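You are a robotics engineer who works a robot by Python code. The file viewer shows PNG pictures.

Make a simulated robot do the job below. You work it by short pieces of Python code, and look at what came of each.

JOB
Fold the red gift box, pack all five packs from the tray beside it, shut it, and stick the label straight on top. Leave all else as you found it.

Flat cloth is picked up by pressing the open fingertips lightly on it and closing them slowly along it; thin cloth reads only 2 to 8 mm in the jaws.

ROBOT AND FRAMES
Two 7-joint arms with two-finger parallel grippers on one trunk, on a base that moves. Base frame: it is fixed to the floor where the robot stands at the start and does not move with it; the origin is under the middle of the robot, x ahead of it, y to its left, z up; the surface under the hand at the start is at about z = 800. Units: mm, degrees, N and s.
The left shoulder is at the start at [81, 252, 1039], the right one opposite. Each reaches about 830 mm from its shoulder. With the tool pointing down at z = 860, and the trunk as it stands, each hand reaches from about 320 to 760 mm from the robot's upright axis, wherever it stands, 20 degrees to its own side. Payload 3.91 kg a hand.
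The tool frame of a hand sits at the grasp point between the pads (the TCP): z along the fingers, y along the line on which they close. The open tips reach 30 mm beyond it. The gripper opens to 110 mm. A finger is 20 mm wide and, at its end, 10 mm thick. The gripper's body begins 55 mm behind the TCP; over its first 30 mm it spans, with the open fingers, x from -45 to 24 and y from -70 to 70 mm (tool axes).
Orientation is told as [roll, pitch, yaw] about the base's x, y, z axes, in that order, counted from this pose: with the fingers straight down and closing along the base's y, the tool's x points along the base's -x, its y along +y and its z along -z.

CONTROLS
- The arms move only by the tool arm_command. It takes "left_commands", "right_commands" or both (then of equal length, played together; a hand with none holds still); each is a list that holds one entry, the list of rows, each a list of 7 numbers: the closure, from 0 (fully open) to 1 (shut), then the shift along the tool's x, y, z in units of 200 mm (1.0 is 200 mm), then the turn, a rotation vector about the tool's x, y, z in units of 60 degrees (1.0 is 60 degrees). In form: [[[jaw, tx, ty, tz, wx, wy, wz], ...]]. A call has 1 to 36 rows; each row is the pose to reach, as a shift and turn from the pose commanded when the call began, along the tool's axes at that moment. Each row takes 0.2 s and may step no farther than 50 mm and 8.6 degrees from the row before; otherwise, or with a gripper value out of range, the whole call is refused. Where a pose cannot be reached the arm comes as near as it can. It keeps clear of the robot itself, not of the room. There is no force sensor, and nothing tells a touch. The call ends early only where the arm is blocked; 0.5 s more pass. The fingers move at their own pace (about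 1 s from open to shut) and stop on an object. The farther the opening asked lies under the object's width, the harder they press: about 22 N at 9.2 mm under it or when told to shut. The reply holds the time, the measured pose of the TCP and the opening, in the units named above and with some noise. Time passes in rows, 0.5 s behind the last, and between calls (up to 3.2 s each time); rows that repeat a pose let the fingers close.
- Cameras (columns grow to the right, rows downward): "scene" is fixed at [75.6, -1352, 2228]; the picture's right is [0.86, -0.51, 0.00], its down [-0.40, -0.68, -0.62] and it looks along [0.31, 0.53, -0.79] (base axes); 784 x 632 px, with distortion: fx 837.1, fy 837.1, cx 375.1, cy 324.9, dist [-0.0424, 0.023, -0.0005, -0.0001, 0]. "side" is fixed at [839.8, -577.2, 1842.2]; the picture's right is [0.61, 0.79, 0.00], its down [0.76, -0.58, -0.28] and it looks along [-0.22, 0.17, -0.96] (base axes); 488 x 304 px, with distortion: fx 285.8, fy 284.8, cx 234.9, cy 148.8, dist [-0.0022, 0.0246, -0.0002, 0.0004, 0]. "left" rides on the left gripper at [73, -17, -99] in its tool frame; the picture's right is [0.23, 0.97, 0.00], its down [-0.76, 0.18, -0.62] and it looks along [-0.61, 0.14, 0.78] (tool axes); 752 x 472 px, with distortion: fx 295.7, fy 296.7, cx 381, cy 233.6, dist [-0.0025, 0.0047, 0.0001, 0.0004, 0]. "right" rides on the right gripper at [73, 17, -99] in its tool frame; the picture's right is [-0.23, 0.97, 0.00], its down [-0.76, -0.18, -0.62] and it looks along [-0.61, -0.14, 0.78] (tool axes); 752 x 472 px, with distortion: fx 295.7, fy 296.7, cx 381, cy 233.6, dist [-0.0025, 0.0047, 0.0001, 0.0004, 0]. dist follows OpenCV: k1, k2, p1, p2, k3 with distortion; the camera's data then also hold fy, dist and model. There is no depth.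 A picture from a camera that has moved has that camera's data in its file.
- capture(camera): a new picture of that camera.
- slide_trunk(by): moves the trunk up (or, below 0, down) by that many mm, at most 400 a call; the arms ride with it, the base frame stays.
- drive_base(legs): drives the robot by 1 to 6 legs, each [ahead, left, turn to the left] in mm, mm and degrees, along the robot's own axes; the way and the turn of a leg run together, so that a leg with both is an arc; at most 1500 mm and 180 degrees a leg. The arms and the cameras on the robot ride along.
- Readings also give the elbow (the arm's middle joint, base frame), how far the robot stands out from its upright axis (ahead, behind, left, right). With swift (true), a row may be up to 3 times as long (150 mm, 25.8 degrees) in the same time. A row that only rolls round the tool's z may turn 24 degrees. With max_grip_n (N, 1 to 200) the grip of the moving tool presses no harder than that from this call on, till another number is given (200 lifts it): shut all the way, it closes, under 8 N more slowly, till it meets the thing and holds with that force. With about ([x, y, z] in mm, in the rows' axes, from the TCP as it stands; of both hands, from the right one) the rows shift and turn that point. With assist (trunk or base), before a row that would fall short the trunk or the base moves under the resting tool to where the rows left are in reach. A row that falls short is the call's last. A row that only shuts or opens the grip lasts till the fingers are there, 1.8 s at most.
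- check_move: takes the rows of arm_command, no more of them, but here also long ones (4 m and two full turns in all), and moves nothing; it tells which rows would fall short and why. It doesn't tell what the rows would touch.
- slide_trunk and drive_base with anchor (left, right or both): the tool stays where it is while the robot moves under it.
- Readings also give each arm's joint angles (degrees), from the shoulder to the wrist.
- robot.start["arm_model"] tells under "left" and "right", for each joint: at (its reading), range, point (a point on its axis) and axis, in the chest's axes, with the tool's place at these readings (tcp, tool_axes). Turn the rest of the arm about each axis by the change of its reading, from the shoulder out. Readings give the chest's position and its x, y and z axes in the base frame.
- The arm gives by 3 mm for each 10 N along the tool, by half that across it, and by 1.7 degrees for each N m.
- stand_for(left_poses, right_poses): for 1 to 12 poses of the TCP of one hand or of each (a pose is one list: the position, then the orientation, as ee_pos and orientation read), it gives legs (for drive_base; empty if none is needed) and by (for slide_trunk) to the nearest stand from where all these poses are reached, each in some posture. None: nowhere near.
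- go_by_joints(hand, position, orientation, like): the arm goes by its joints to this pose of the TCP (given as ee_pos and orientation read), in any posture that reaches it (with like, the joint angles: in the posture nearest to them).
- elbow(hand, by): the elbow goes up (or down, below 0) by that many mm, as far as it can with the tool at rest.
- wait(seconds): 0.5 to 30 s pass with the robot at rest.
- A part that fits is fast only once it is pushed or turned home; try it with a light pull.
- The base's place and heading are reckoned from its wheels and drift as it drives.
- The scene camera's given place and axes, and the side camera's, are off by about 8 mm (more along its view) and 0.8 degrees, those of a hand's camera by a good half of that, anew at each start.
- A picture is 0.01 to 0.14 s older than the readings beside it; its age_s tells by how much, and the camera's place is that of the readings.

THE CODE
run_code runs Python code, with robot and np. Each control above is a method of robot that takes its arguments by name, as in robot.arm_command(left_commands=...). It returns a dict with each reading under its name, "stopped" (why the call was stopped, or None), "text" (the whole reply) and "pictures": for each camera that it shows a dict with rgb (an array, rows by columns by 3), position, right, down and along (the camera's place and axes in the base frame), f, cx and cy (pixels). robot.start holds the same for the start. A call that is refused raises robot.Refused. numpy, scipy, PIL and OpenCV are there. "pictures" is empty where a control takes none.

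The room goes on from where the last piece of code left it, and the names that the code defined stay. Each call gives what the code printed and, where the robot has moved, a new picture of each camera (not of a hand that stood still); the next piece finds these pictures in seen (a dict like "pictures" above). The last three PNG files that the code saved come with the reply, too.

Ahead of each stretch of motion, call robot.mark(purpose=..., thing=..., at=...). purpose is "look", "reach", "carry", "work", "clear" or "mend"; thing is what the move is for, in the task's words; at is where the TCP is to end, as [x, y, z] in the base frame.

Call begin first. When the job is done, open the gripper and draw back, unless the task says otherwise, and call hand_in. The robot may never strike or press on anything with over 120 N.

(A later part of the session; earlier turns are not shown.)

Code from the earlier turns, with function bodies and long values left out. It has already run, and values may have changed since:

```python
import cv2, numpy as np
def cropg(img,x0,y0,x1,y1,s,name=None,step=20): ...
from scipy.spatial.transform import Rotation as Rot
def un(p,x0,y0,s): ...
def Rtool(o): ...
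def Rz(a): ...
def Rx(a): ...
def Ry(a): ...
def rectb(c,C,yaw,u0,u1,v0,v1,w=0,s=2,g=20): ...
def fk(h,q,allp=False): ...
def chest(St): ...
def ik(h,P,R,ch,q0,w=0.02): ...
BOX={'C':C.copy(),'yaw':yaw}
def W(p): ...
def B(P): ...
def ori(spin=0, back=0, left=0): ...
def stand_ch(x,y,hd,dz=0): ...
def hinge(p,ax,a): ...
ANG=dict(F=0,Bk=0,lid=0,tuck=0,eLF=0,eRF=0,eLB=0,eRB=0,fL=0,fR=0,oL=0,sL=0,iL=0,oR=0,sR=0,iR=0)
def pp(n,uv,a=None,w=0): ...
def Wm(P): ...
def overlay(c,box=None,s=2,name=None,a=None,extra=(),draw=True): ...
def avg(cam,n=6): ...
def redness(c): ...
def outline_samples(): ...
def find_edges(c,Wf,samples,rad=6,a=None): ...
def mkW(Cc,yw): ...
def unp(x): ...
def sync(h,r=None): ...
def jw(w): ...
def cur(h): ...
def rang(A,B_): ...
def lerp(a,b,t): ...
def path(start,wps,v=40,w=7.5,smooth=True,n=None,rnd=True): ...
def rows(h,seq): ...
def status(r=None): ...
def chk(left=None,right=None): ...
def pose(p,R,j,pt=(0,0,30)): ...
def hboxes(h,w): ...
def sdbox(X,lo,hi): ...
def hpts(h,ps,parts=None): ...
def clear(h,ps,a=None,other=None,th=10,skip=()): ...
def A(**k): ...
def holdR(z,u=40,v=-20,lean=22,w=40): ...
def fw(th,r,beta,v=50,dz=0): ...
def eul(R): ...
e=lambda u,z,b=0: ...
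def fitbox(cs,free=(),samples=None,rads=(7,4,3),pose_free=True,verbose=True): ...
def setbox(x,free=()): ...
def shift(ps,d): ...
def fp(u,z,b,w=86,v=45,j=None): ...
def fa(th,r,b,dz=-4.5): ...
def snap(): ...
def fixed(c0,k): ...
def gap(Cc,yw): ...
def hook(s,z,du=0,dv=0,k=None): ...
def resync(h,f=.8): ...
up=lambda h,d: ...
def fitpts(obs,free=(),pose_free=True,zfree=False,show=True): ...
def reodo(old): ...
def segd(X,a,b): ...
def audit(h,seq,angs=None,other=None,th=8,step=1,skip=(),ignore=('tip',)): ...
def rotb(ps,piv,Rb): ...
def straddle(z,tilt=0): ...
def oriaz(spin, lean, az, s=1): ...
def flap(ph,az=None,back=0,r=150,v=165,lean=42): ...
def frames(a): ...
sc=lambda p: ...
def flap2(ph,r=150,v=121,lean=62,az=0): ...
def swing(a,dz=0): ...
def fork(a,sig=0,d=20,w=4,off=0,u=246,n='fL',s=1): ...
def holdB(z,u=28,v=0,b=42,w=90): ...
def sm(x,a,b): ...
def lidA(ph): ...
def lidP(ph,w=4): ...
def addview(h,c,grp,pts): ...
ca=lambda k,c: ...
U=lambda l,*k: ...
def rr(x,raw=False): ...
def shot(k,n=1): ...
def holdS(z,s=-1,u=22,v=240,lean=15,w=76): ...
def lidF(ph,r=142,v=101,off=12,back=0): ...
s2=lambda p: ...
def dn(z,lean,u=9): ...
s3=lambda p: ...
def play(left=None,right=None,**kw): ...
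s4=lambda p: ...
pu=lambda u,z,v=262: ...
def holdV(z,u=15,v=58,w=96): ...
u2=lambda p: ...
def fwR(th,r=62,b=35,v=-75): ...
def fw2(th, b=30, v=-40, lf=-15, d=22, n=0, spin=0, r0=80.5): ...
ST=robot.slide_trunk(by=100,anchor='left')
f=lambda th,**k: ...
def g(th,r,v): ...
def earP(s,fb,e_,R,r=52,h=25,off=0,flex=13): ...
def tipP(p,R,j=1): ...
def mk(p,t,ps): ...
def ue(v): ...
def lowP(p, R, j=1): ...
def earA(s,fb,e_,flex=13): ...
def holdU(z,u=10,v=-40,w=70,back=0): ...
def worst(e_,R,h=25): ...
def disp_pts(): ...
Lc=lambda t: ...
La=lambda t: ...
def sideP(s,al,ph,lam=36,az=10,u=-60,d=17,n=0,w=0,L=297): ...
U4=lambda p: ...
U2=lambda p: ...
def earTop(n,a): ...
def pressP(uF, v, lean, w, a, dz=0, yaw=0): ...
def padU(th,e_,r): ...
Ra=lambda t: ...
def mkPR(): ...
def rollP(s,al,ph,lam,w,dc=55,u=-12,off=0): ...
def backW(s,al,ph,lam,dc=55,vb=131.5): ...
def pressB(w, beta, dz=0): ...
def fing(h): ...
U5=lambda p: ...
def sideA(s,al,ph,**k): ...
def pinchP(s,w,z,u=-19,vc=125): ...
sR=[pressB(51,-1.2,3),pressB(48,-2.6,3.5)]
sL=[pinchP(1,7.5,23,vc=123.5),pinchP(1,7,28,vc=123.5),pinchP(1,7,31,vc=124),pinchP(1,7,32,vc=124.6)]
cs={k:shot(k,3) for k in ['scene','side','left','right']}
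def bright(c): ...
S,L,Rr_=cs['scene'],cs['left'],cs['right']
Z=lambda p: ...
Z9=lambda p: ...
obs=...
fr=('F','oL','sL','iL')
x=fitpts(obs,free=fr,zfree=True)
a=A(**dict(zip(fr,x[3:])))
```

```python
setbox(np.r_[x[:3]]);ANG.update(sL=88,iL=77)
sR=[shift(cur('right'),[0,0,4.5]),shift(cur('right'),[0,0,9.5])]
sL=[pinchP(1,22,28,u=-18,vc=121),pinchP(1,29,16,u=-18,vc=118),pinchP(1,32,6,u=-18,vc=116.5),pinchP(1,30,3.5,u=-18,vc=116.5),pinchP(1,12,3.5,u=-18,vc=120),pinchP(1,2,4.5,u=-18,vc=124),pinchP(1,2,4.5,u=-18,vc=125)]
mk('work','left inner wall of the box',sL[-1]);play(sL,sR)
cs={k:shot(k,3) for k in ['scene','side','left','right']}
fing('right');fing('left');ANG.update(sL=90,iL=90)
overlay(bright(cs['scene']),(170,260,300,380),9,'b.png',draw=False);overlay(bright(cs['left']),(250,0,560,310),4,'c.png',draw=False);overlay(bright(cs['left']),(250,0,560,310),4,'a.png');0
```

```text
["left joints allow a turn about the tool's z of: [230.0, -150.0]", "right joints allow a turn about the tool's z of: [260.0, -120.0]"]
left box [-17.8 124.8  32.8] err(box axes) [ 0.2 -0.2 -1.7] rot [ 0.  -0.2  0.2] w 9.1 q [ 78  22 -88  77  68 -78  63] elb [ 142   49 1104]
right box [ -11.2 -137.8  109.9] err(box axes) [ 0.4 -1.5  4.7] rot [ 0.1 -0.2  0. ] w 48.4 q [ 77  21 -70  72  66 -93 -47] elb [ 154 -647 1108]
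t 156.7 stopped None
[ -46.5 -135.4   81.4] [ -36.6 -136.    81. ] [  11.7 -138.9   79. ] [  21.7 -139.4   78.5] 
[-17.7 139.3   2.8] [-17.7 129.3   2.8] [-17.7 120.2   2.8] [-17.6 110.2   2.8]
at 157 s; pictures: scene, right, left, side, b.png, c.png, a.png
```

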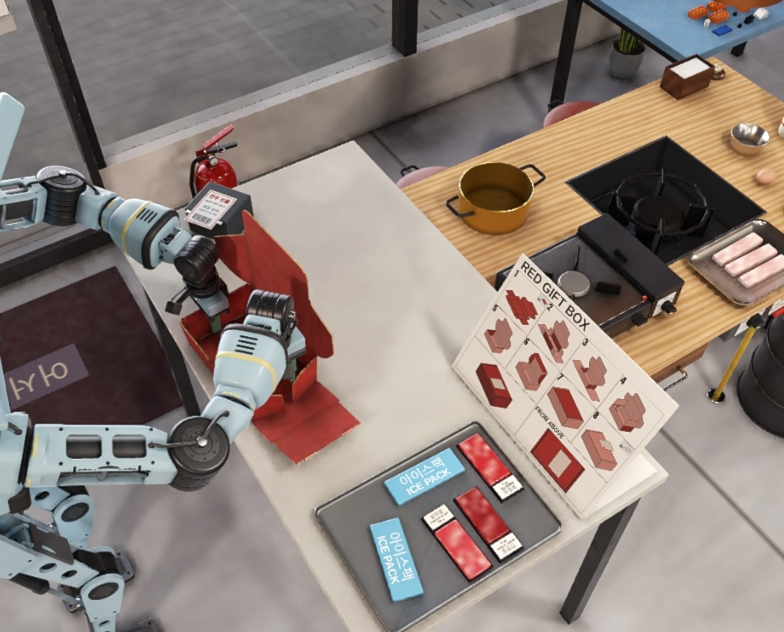

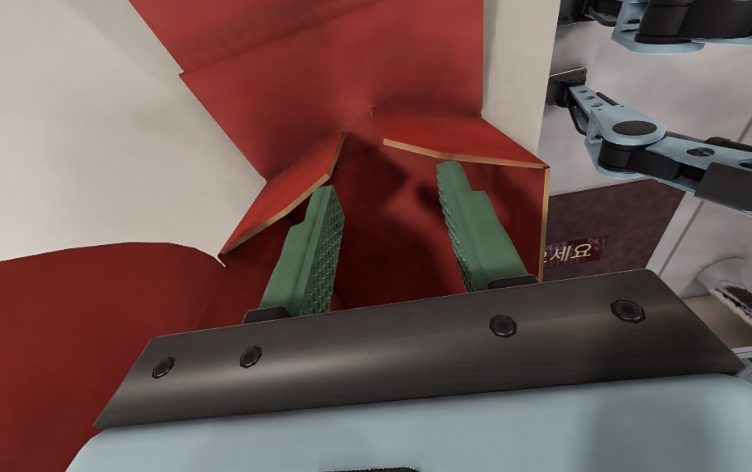

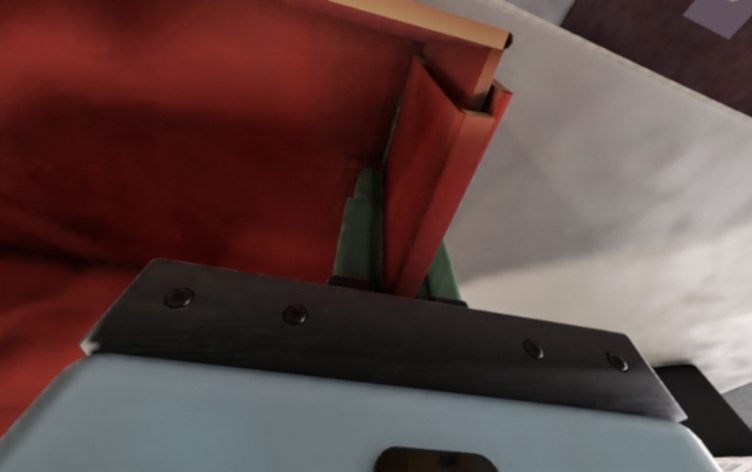

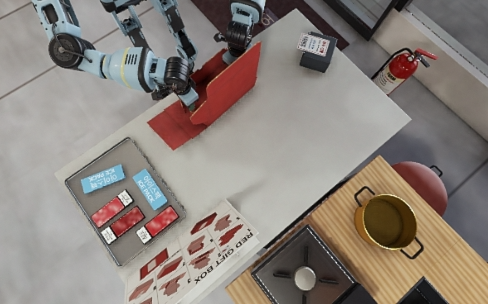

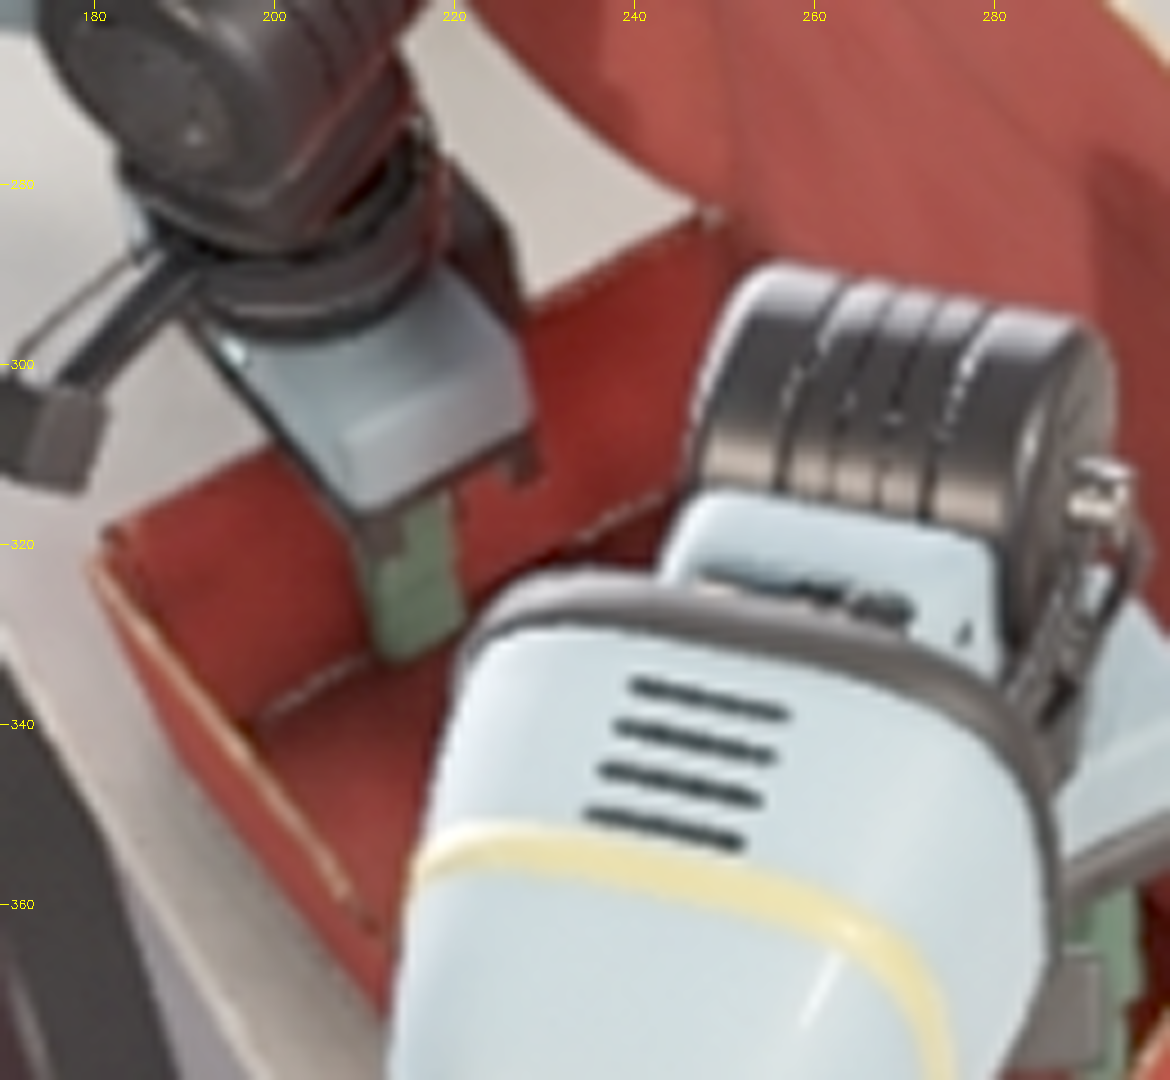

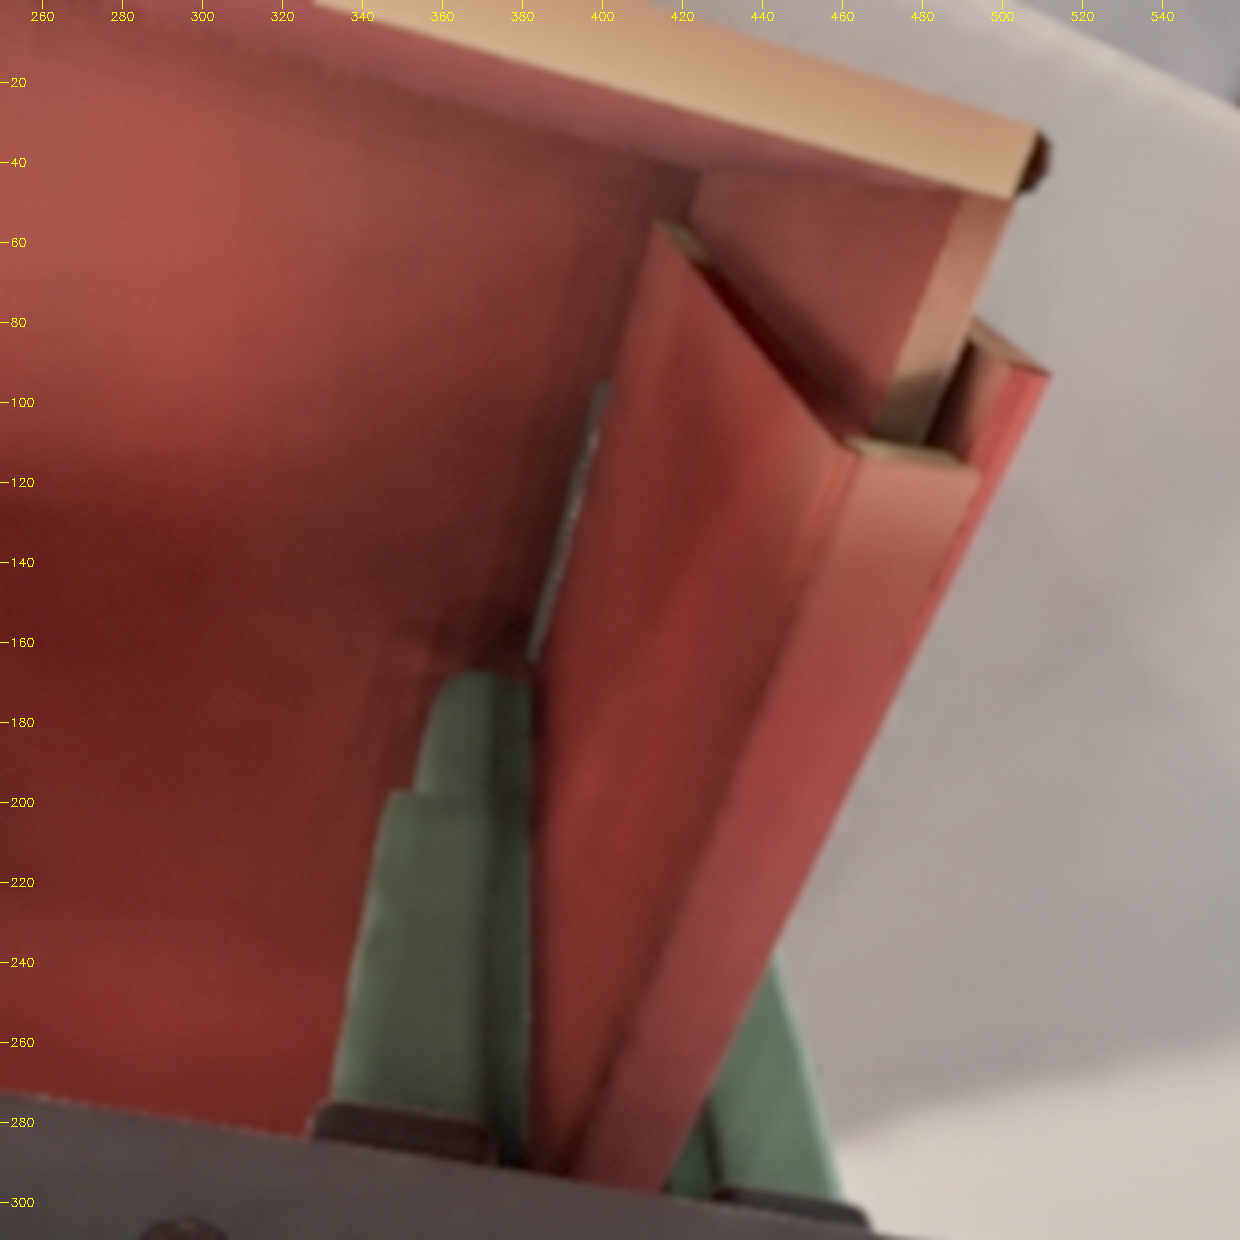

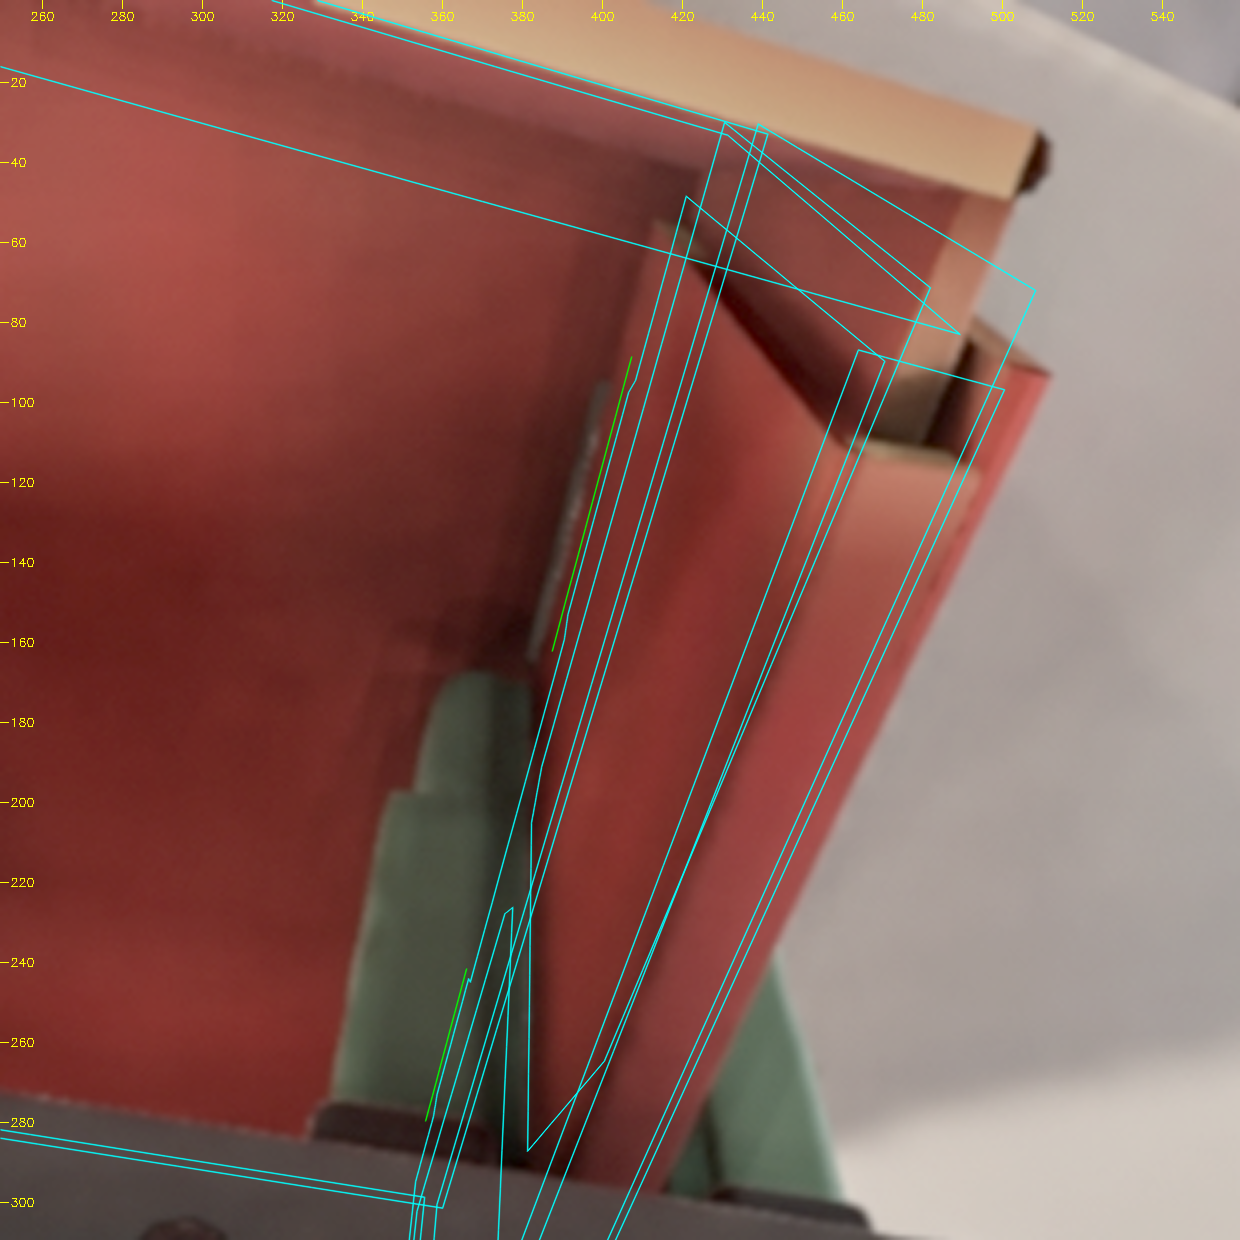

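```python
L=shot('left',8);S=shot('scene',8)
im=np.clip((L['rgb']/255.)**.55*255,0,255).astype(np.uint8)
cropg(im,365,35,455,175,9,'a.png',step=10)
im2=np.clip((S['rgb']/255.)**.55*255,0,255).astype(np.uint8);cropg(im2,190,300,255,350,20,'b.png',step=10)
ANG.update(F=85)
obs=[(L,'oL',(-82,208.5,-3),Z((1053,373))),(L,'iL',(-78,215.5,-3),Z((848,440))),(L,'iL',(-75,294,-3),Z((655,222))),(L,'sL',(-78,208.5,-3),Z((978,474))),(L,'F',(-162,125,-3),Z((1040,128))),(L,'F',(-162,125,0),Z((1010,198))),(L,'base',(-60,119.6),Z((593,381))),(L,'base',(-26,119.6),Z((525,660))),(L,'base',(-80,123.5),Z((699,170)))]
fr=('F','oL','sL','iL')
x=fitpts(obs,free=fr,zfree=True);a=A(**dict(zip(fr,x[3:])));print(pp('iL',[(-43,297),(-43,294),(-43,215.5)],a,-1.5).round(1))
print(ST['text'])
```

```text
shift [-0.5 -2.1  0. ] yaw 5.7 dz -1.3 {'F': 85.2, 'oL': 90.2, 'sL': 46.3, 'iL': 132.6} res [0.7 0.6 0.7 4.  1.4 1.5 1.8 0.8 0.4]
[[-43.  121.4   2.3]
 [-43.  121.4   5.3]
 [-43.  122.6  83.8]]
time: 156.7
left_ee_pos: [333.2, -183.2, 836.8]
left_orientation: [0.0, -0.2, 7.4]
left_width: 9.1
left_joint angles: [77.6, 22.2, -87.6, 76.8, 68.5, -77.9, 63.4]
left_elbow: [142.1, 48.9, 1104.0]
right_ee_pos: [372.8, -442.8, 913.9]
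right_orientation: [2.4, -0.5, 93.8]
right_width: 48.4
right_joint angles: [77.0, 21.4, -70.3, 72.5, 66.3, -92.9, -46.7]
right_elbow: [154.0, -647.0, 1108.1]
left joints allow a turn about the tool's z of: [230.0, -150.0]
right joints allow a turn about the tool's z of: [260.0, -120.0]
trunk travel left (down, up): [-491.0, 23.0]
robot x, y, heading: [-166.8, -303.7, 0.5]
stands out: [600.0, 280.0, 419.0, 426.0]
chest position: [-163.6, -304.1, 1241.9]
chest axes: [[0.975, 0.0059, -0.2222], [-0.0061, 1.0, 0.0], [0.2222, 0.0014, 0.975]]
at 157 s; pictures: a.png, b.png
```

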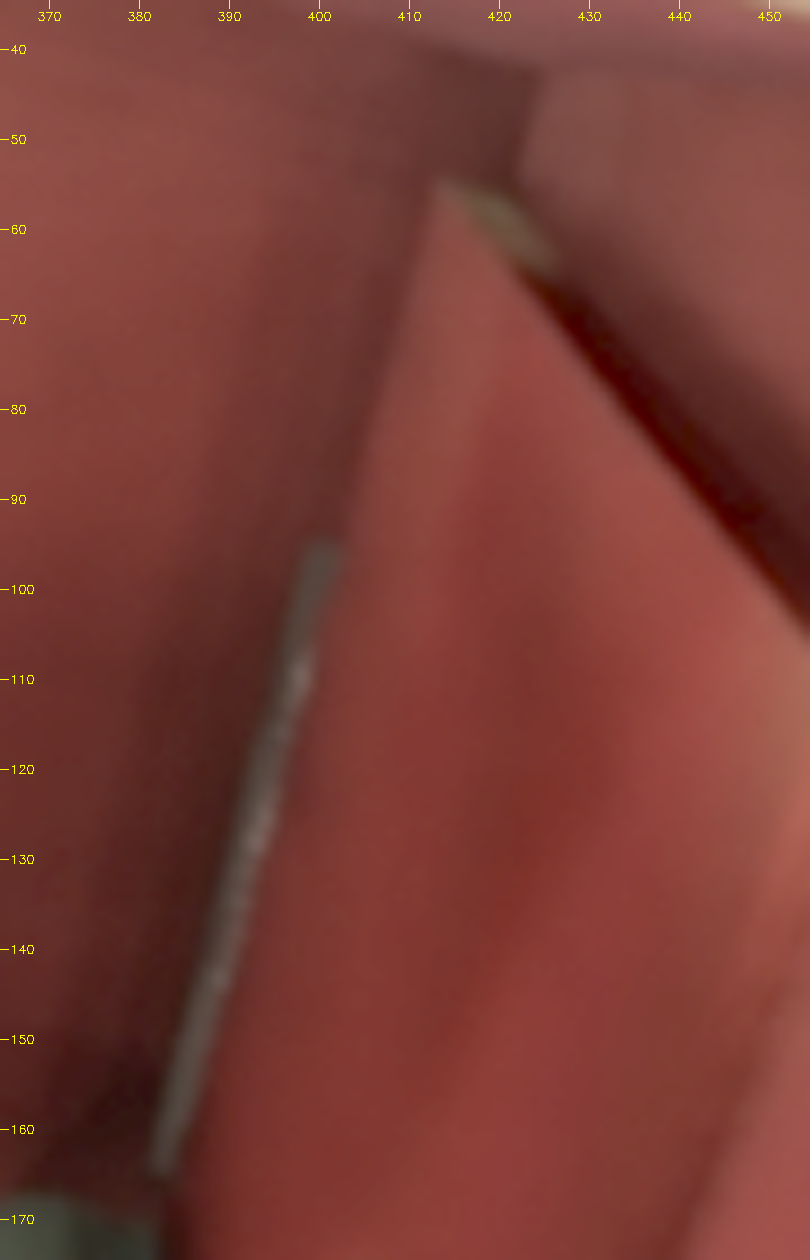

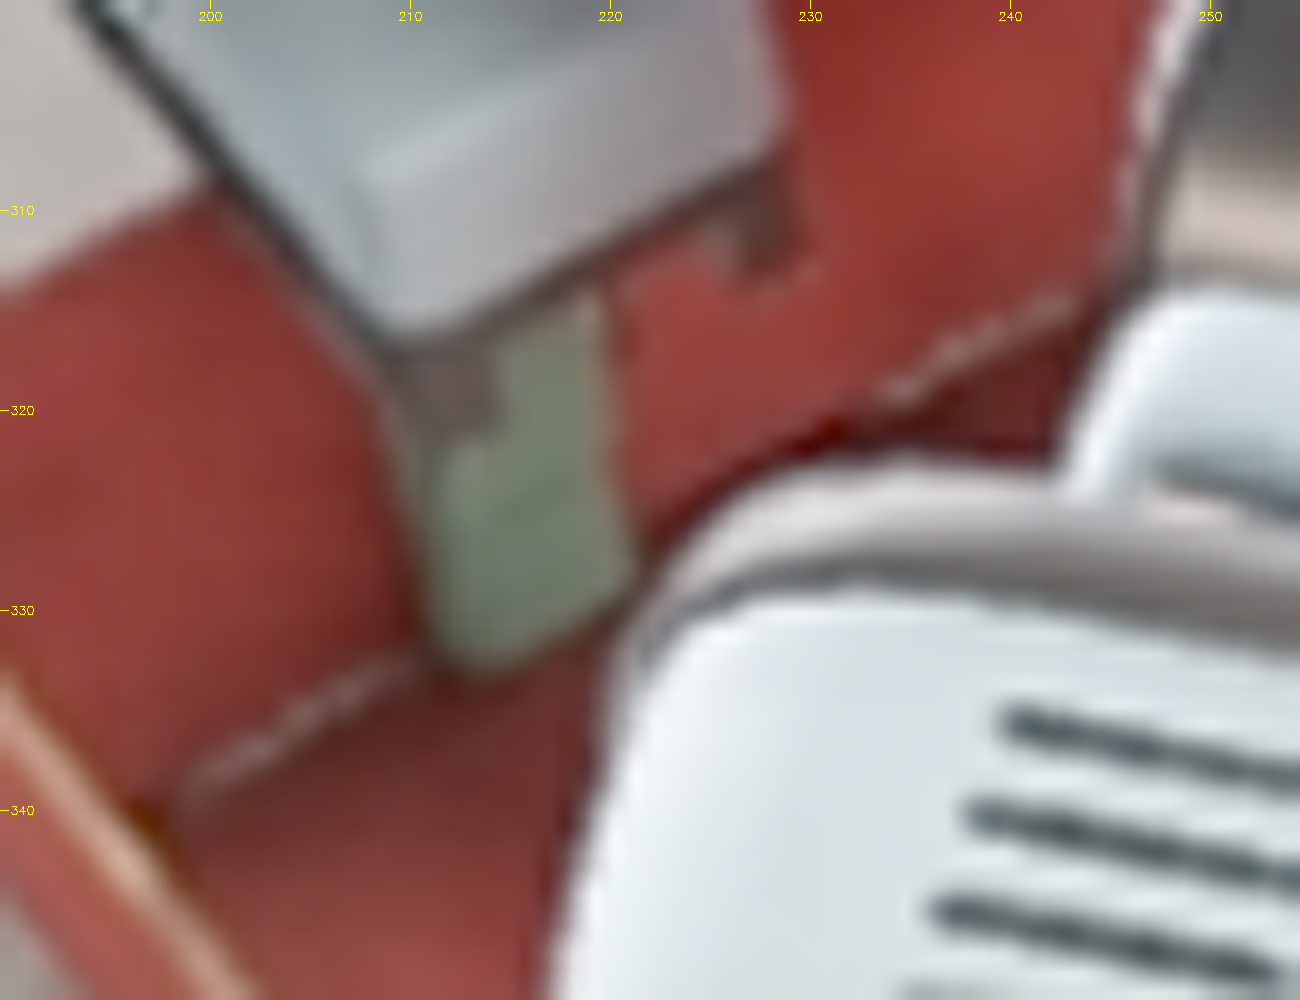

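```python
l0=cur('left');tc=B(l0[0]+30*l0[1][:,2]);print(tc)
def palmP(b,z,u,w): 
    R=l0[1]@Rot.from_rotvec([0,np.radians(b)*SB,0]).as_matrix();return pose([u,tc[1],z],R,jw(w),(10,0,30))
for SB in (1,-1):
    if (Rz(-BOX['yaw'])@palmP(19,0,0,7)[1][:,2])[0]>0: break
sL=[palmP(2,4,-27,7.5),palmP(8,2.5,-25,7.5),palmP(14,1.8,-23,7.5),palmP(19,1.5,-21,7.5)]
print([B(p[0]+p[1]@[24,0,-55]).round(1) for p in sL]);print(clear('left',sL[-1],ANG,cur('right'),10))
mk('work','top of the left side wall',sL[-1]);play(sL)
cs={k:shot(k,4) for k in ['scene','side','left','right']}
fing('left');P=np.array(ST['left_ee_pos']);R=Rtool(ST['left_orientation']);print('palm edge',B(P+R@[24,0,-55]))
overlay(bright(cs['scene']),(150,260,280,380),9,'b.png',draw=False);overlay(bright(cs['left']),(250,0,560,310),4,'c.png',draw=False);0
```

```text
[-18.  125.    4.5]
[array([-44. , 125. ,  88.5]), array([-50.7, 125. ,  84.7]), array([-57.1, 125. ,  80.9]), array([-61.9, 125. ,  77.3])]
{'tip+:base': 2.8, 'tip-:base': 2.5, 'tip+:eLB': 8.8, 'tip-:eLB': 8.8, 'body:eLF': 0.5, 'tip+:eLF': 3.8, 'fin+:eLF': 3.8, 'car+:eLF': 3.8, 'tip-:eLF': 3.7, 'fin-:eLF': 3.7, 'car-:eLF': 3.7, 'body:oL': -1.3, 'tip+:oL': 0.3, 'fin+:oL': 0.2, 'car+:oL': 0.2, 'tip-:oL': 7.2, 'fin-:oL': 7.2, 'car-:oL': 7.2, 'body:sL': -1.1, 'fin+:sL': 0.6, 'car+:sL': 0.3, 'fin-:sL': 0.6, 'car-:sL': 0.2, 'body:iL': -1.1, 'tip+:iL': 7.3, 'fin+:iL': 7.3, 'car+:iL': 7.3, 'tip-:iL': 0.2, 'fin-:iL': 0.2, 'car-:iL': 0.2, 'zmin': 1.5}
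["left joints allow a turn about the tool's z of: [280.0, -150.0]"]
left box [-20.  124.5  36.1] err(box axes) [ 1.3 -0.5  3. ] rot [-0.   0.8  0.4] w 9.4 q [ 76  26 -92  91  47 -74  80] elb [ 135   72 1097]
right box [ -11.5 -137.6  109.7] err(box axes) [ 0.1 -1.3  4.5] rot [ 0.1 -0.  -0.2] w 48.3 q [ 77  21 -70  72  66 -93 -47] elb [ 154 -647 1108]
t 157.9 stopped None
[-10.8 139.2   7.6] [-10.7 129.2   7.6] [-10.6 119.8   7.6] [-10.6 109.8   7.6] 
palm edge [-60.02 124.19  80.89]
at 158 s; pictures: scene, left, side, b.png, c.png
```

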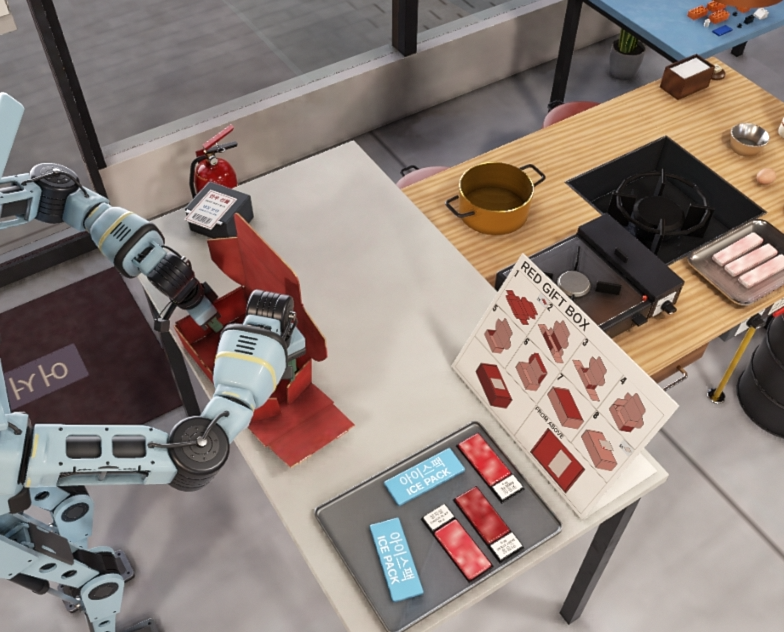

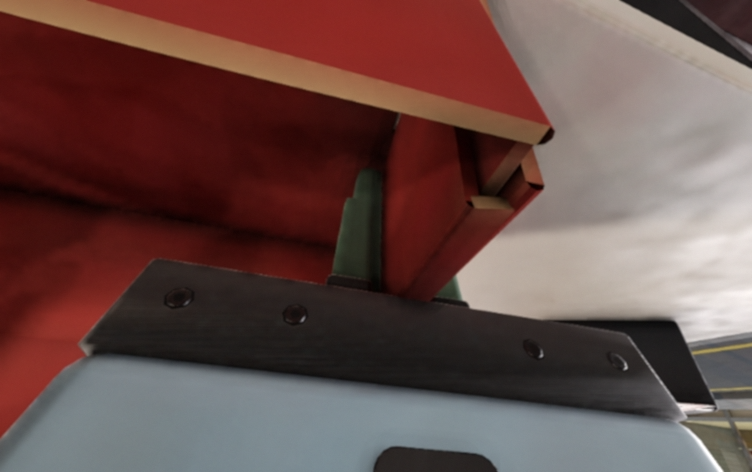

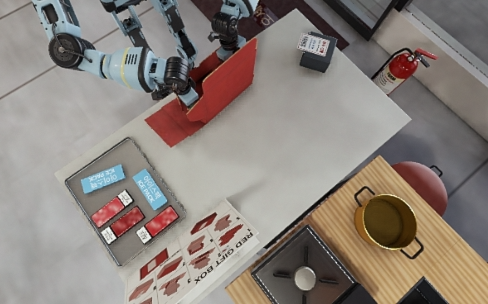

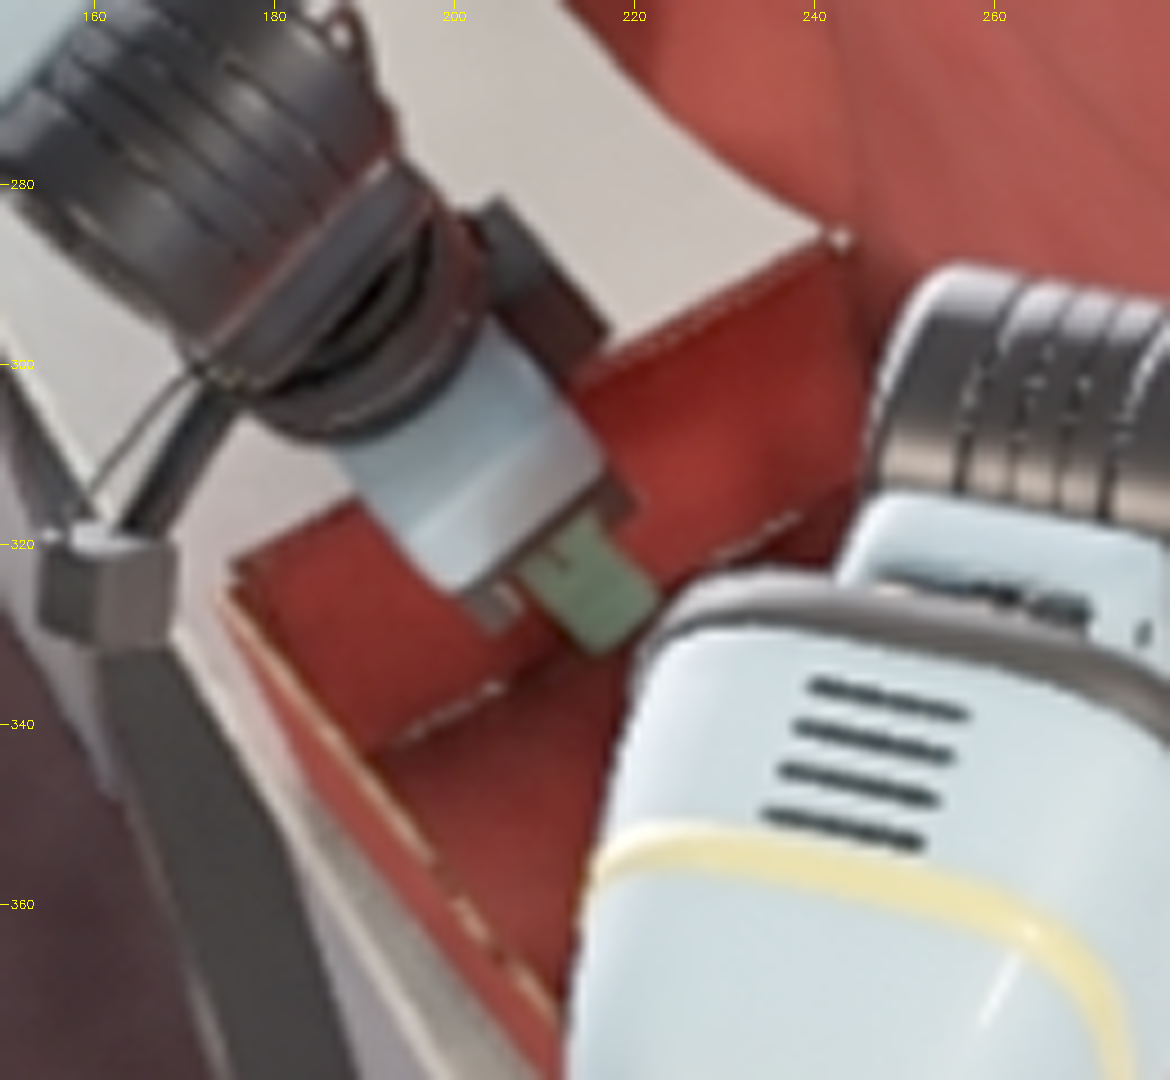

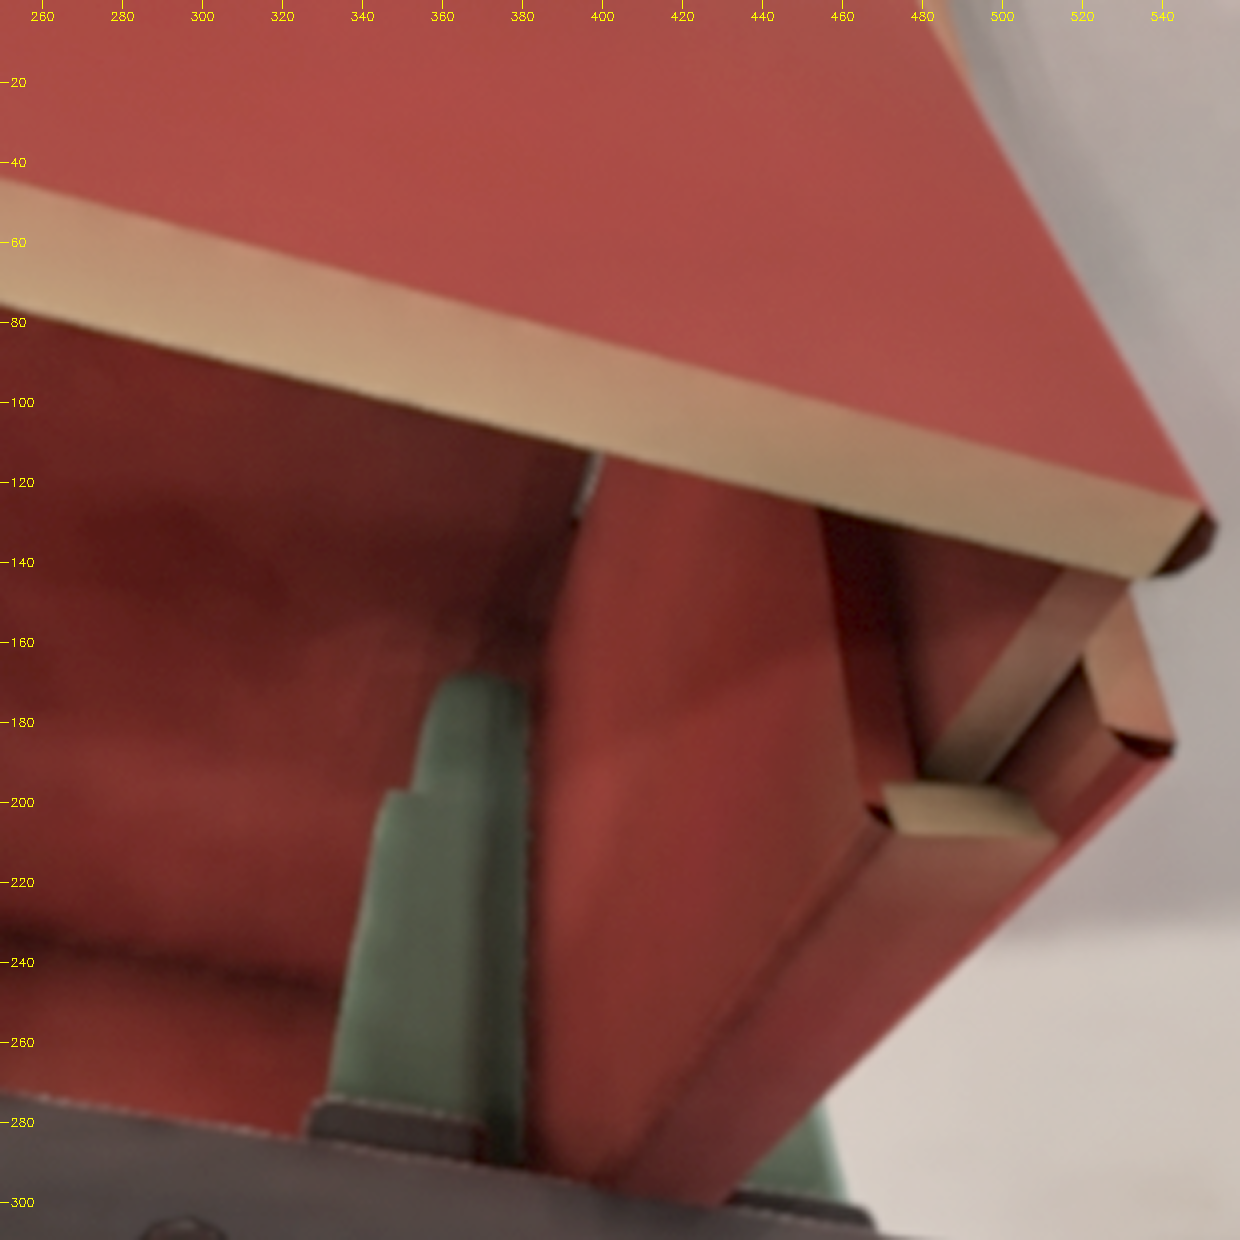

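```python
names=['shot','proj','ray','onz','tri','un','cropg','save','bright','overlay','fitbox','fitpts','setbox','reodo','A','sideA','frames','pp','W','Wm','B','cur','sync','resync','jw','pose','tipP','lowP','ori','oriaz','shift','rotb','lerp','sm','path','play','chk','clear','audit','ik','chest','mk','fing','holdV','holdU','sideP','rollP','backW','pinchP','earP','earA']
cs={k:shot(k,3) for k in ['scene','side','left','right']}
for k in cs: print(k,cs[k]['rgb'].shape, cs[k]['position'])
from PIL import Image
Image.fromarray(cs['scene']['rgb'].astype(np.uint8)).resize((1568,1264),Image.LANCZOS).save('sc.png')
Image.fromarray(cs['left']['rgb'].astype(np.uint8)).resize((1504,944),Image.LANCZOS).save('l.png')
Image.fromarray(cs['right']['rgb'].astype(np.uint8)).resize((1504,944),Image.LANCZOS).save('r.png')
```

```text
scene (632, 784, 3) [   78.   -1368.27  2242.28]
side (304, 488, 3) [ 833.07 -583.49 1841.85]
left (472, 752, 3) [ 234.91 -217.21  912.56]
right (472, 752, 3) [ 365.39 -517.12 1009.35]
at 158 s; pictures: sc.png, l.png, r.png
```

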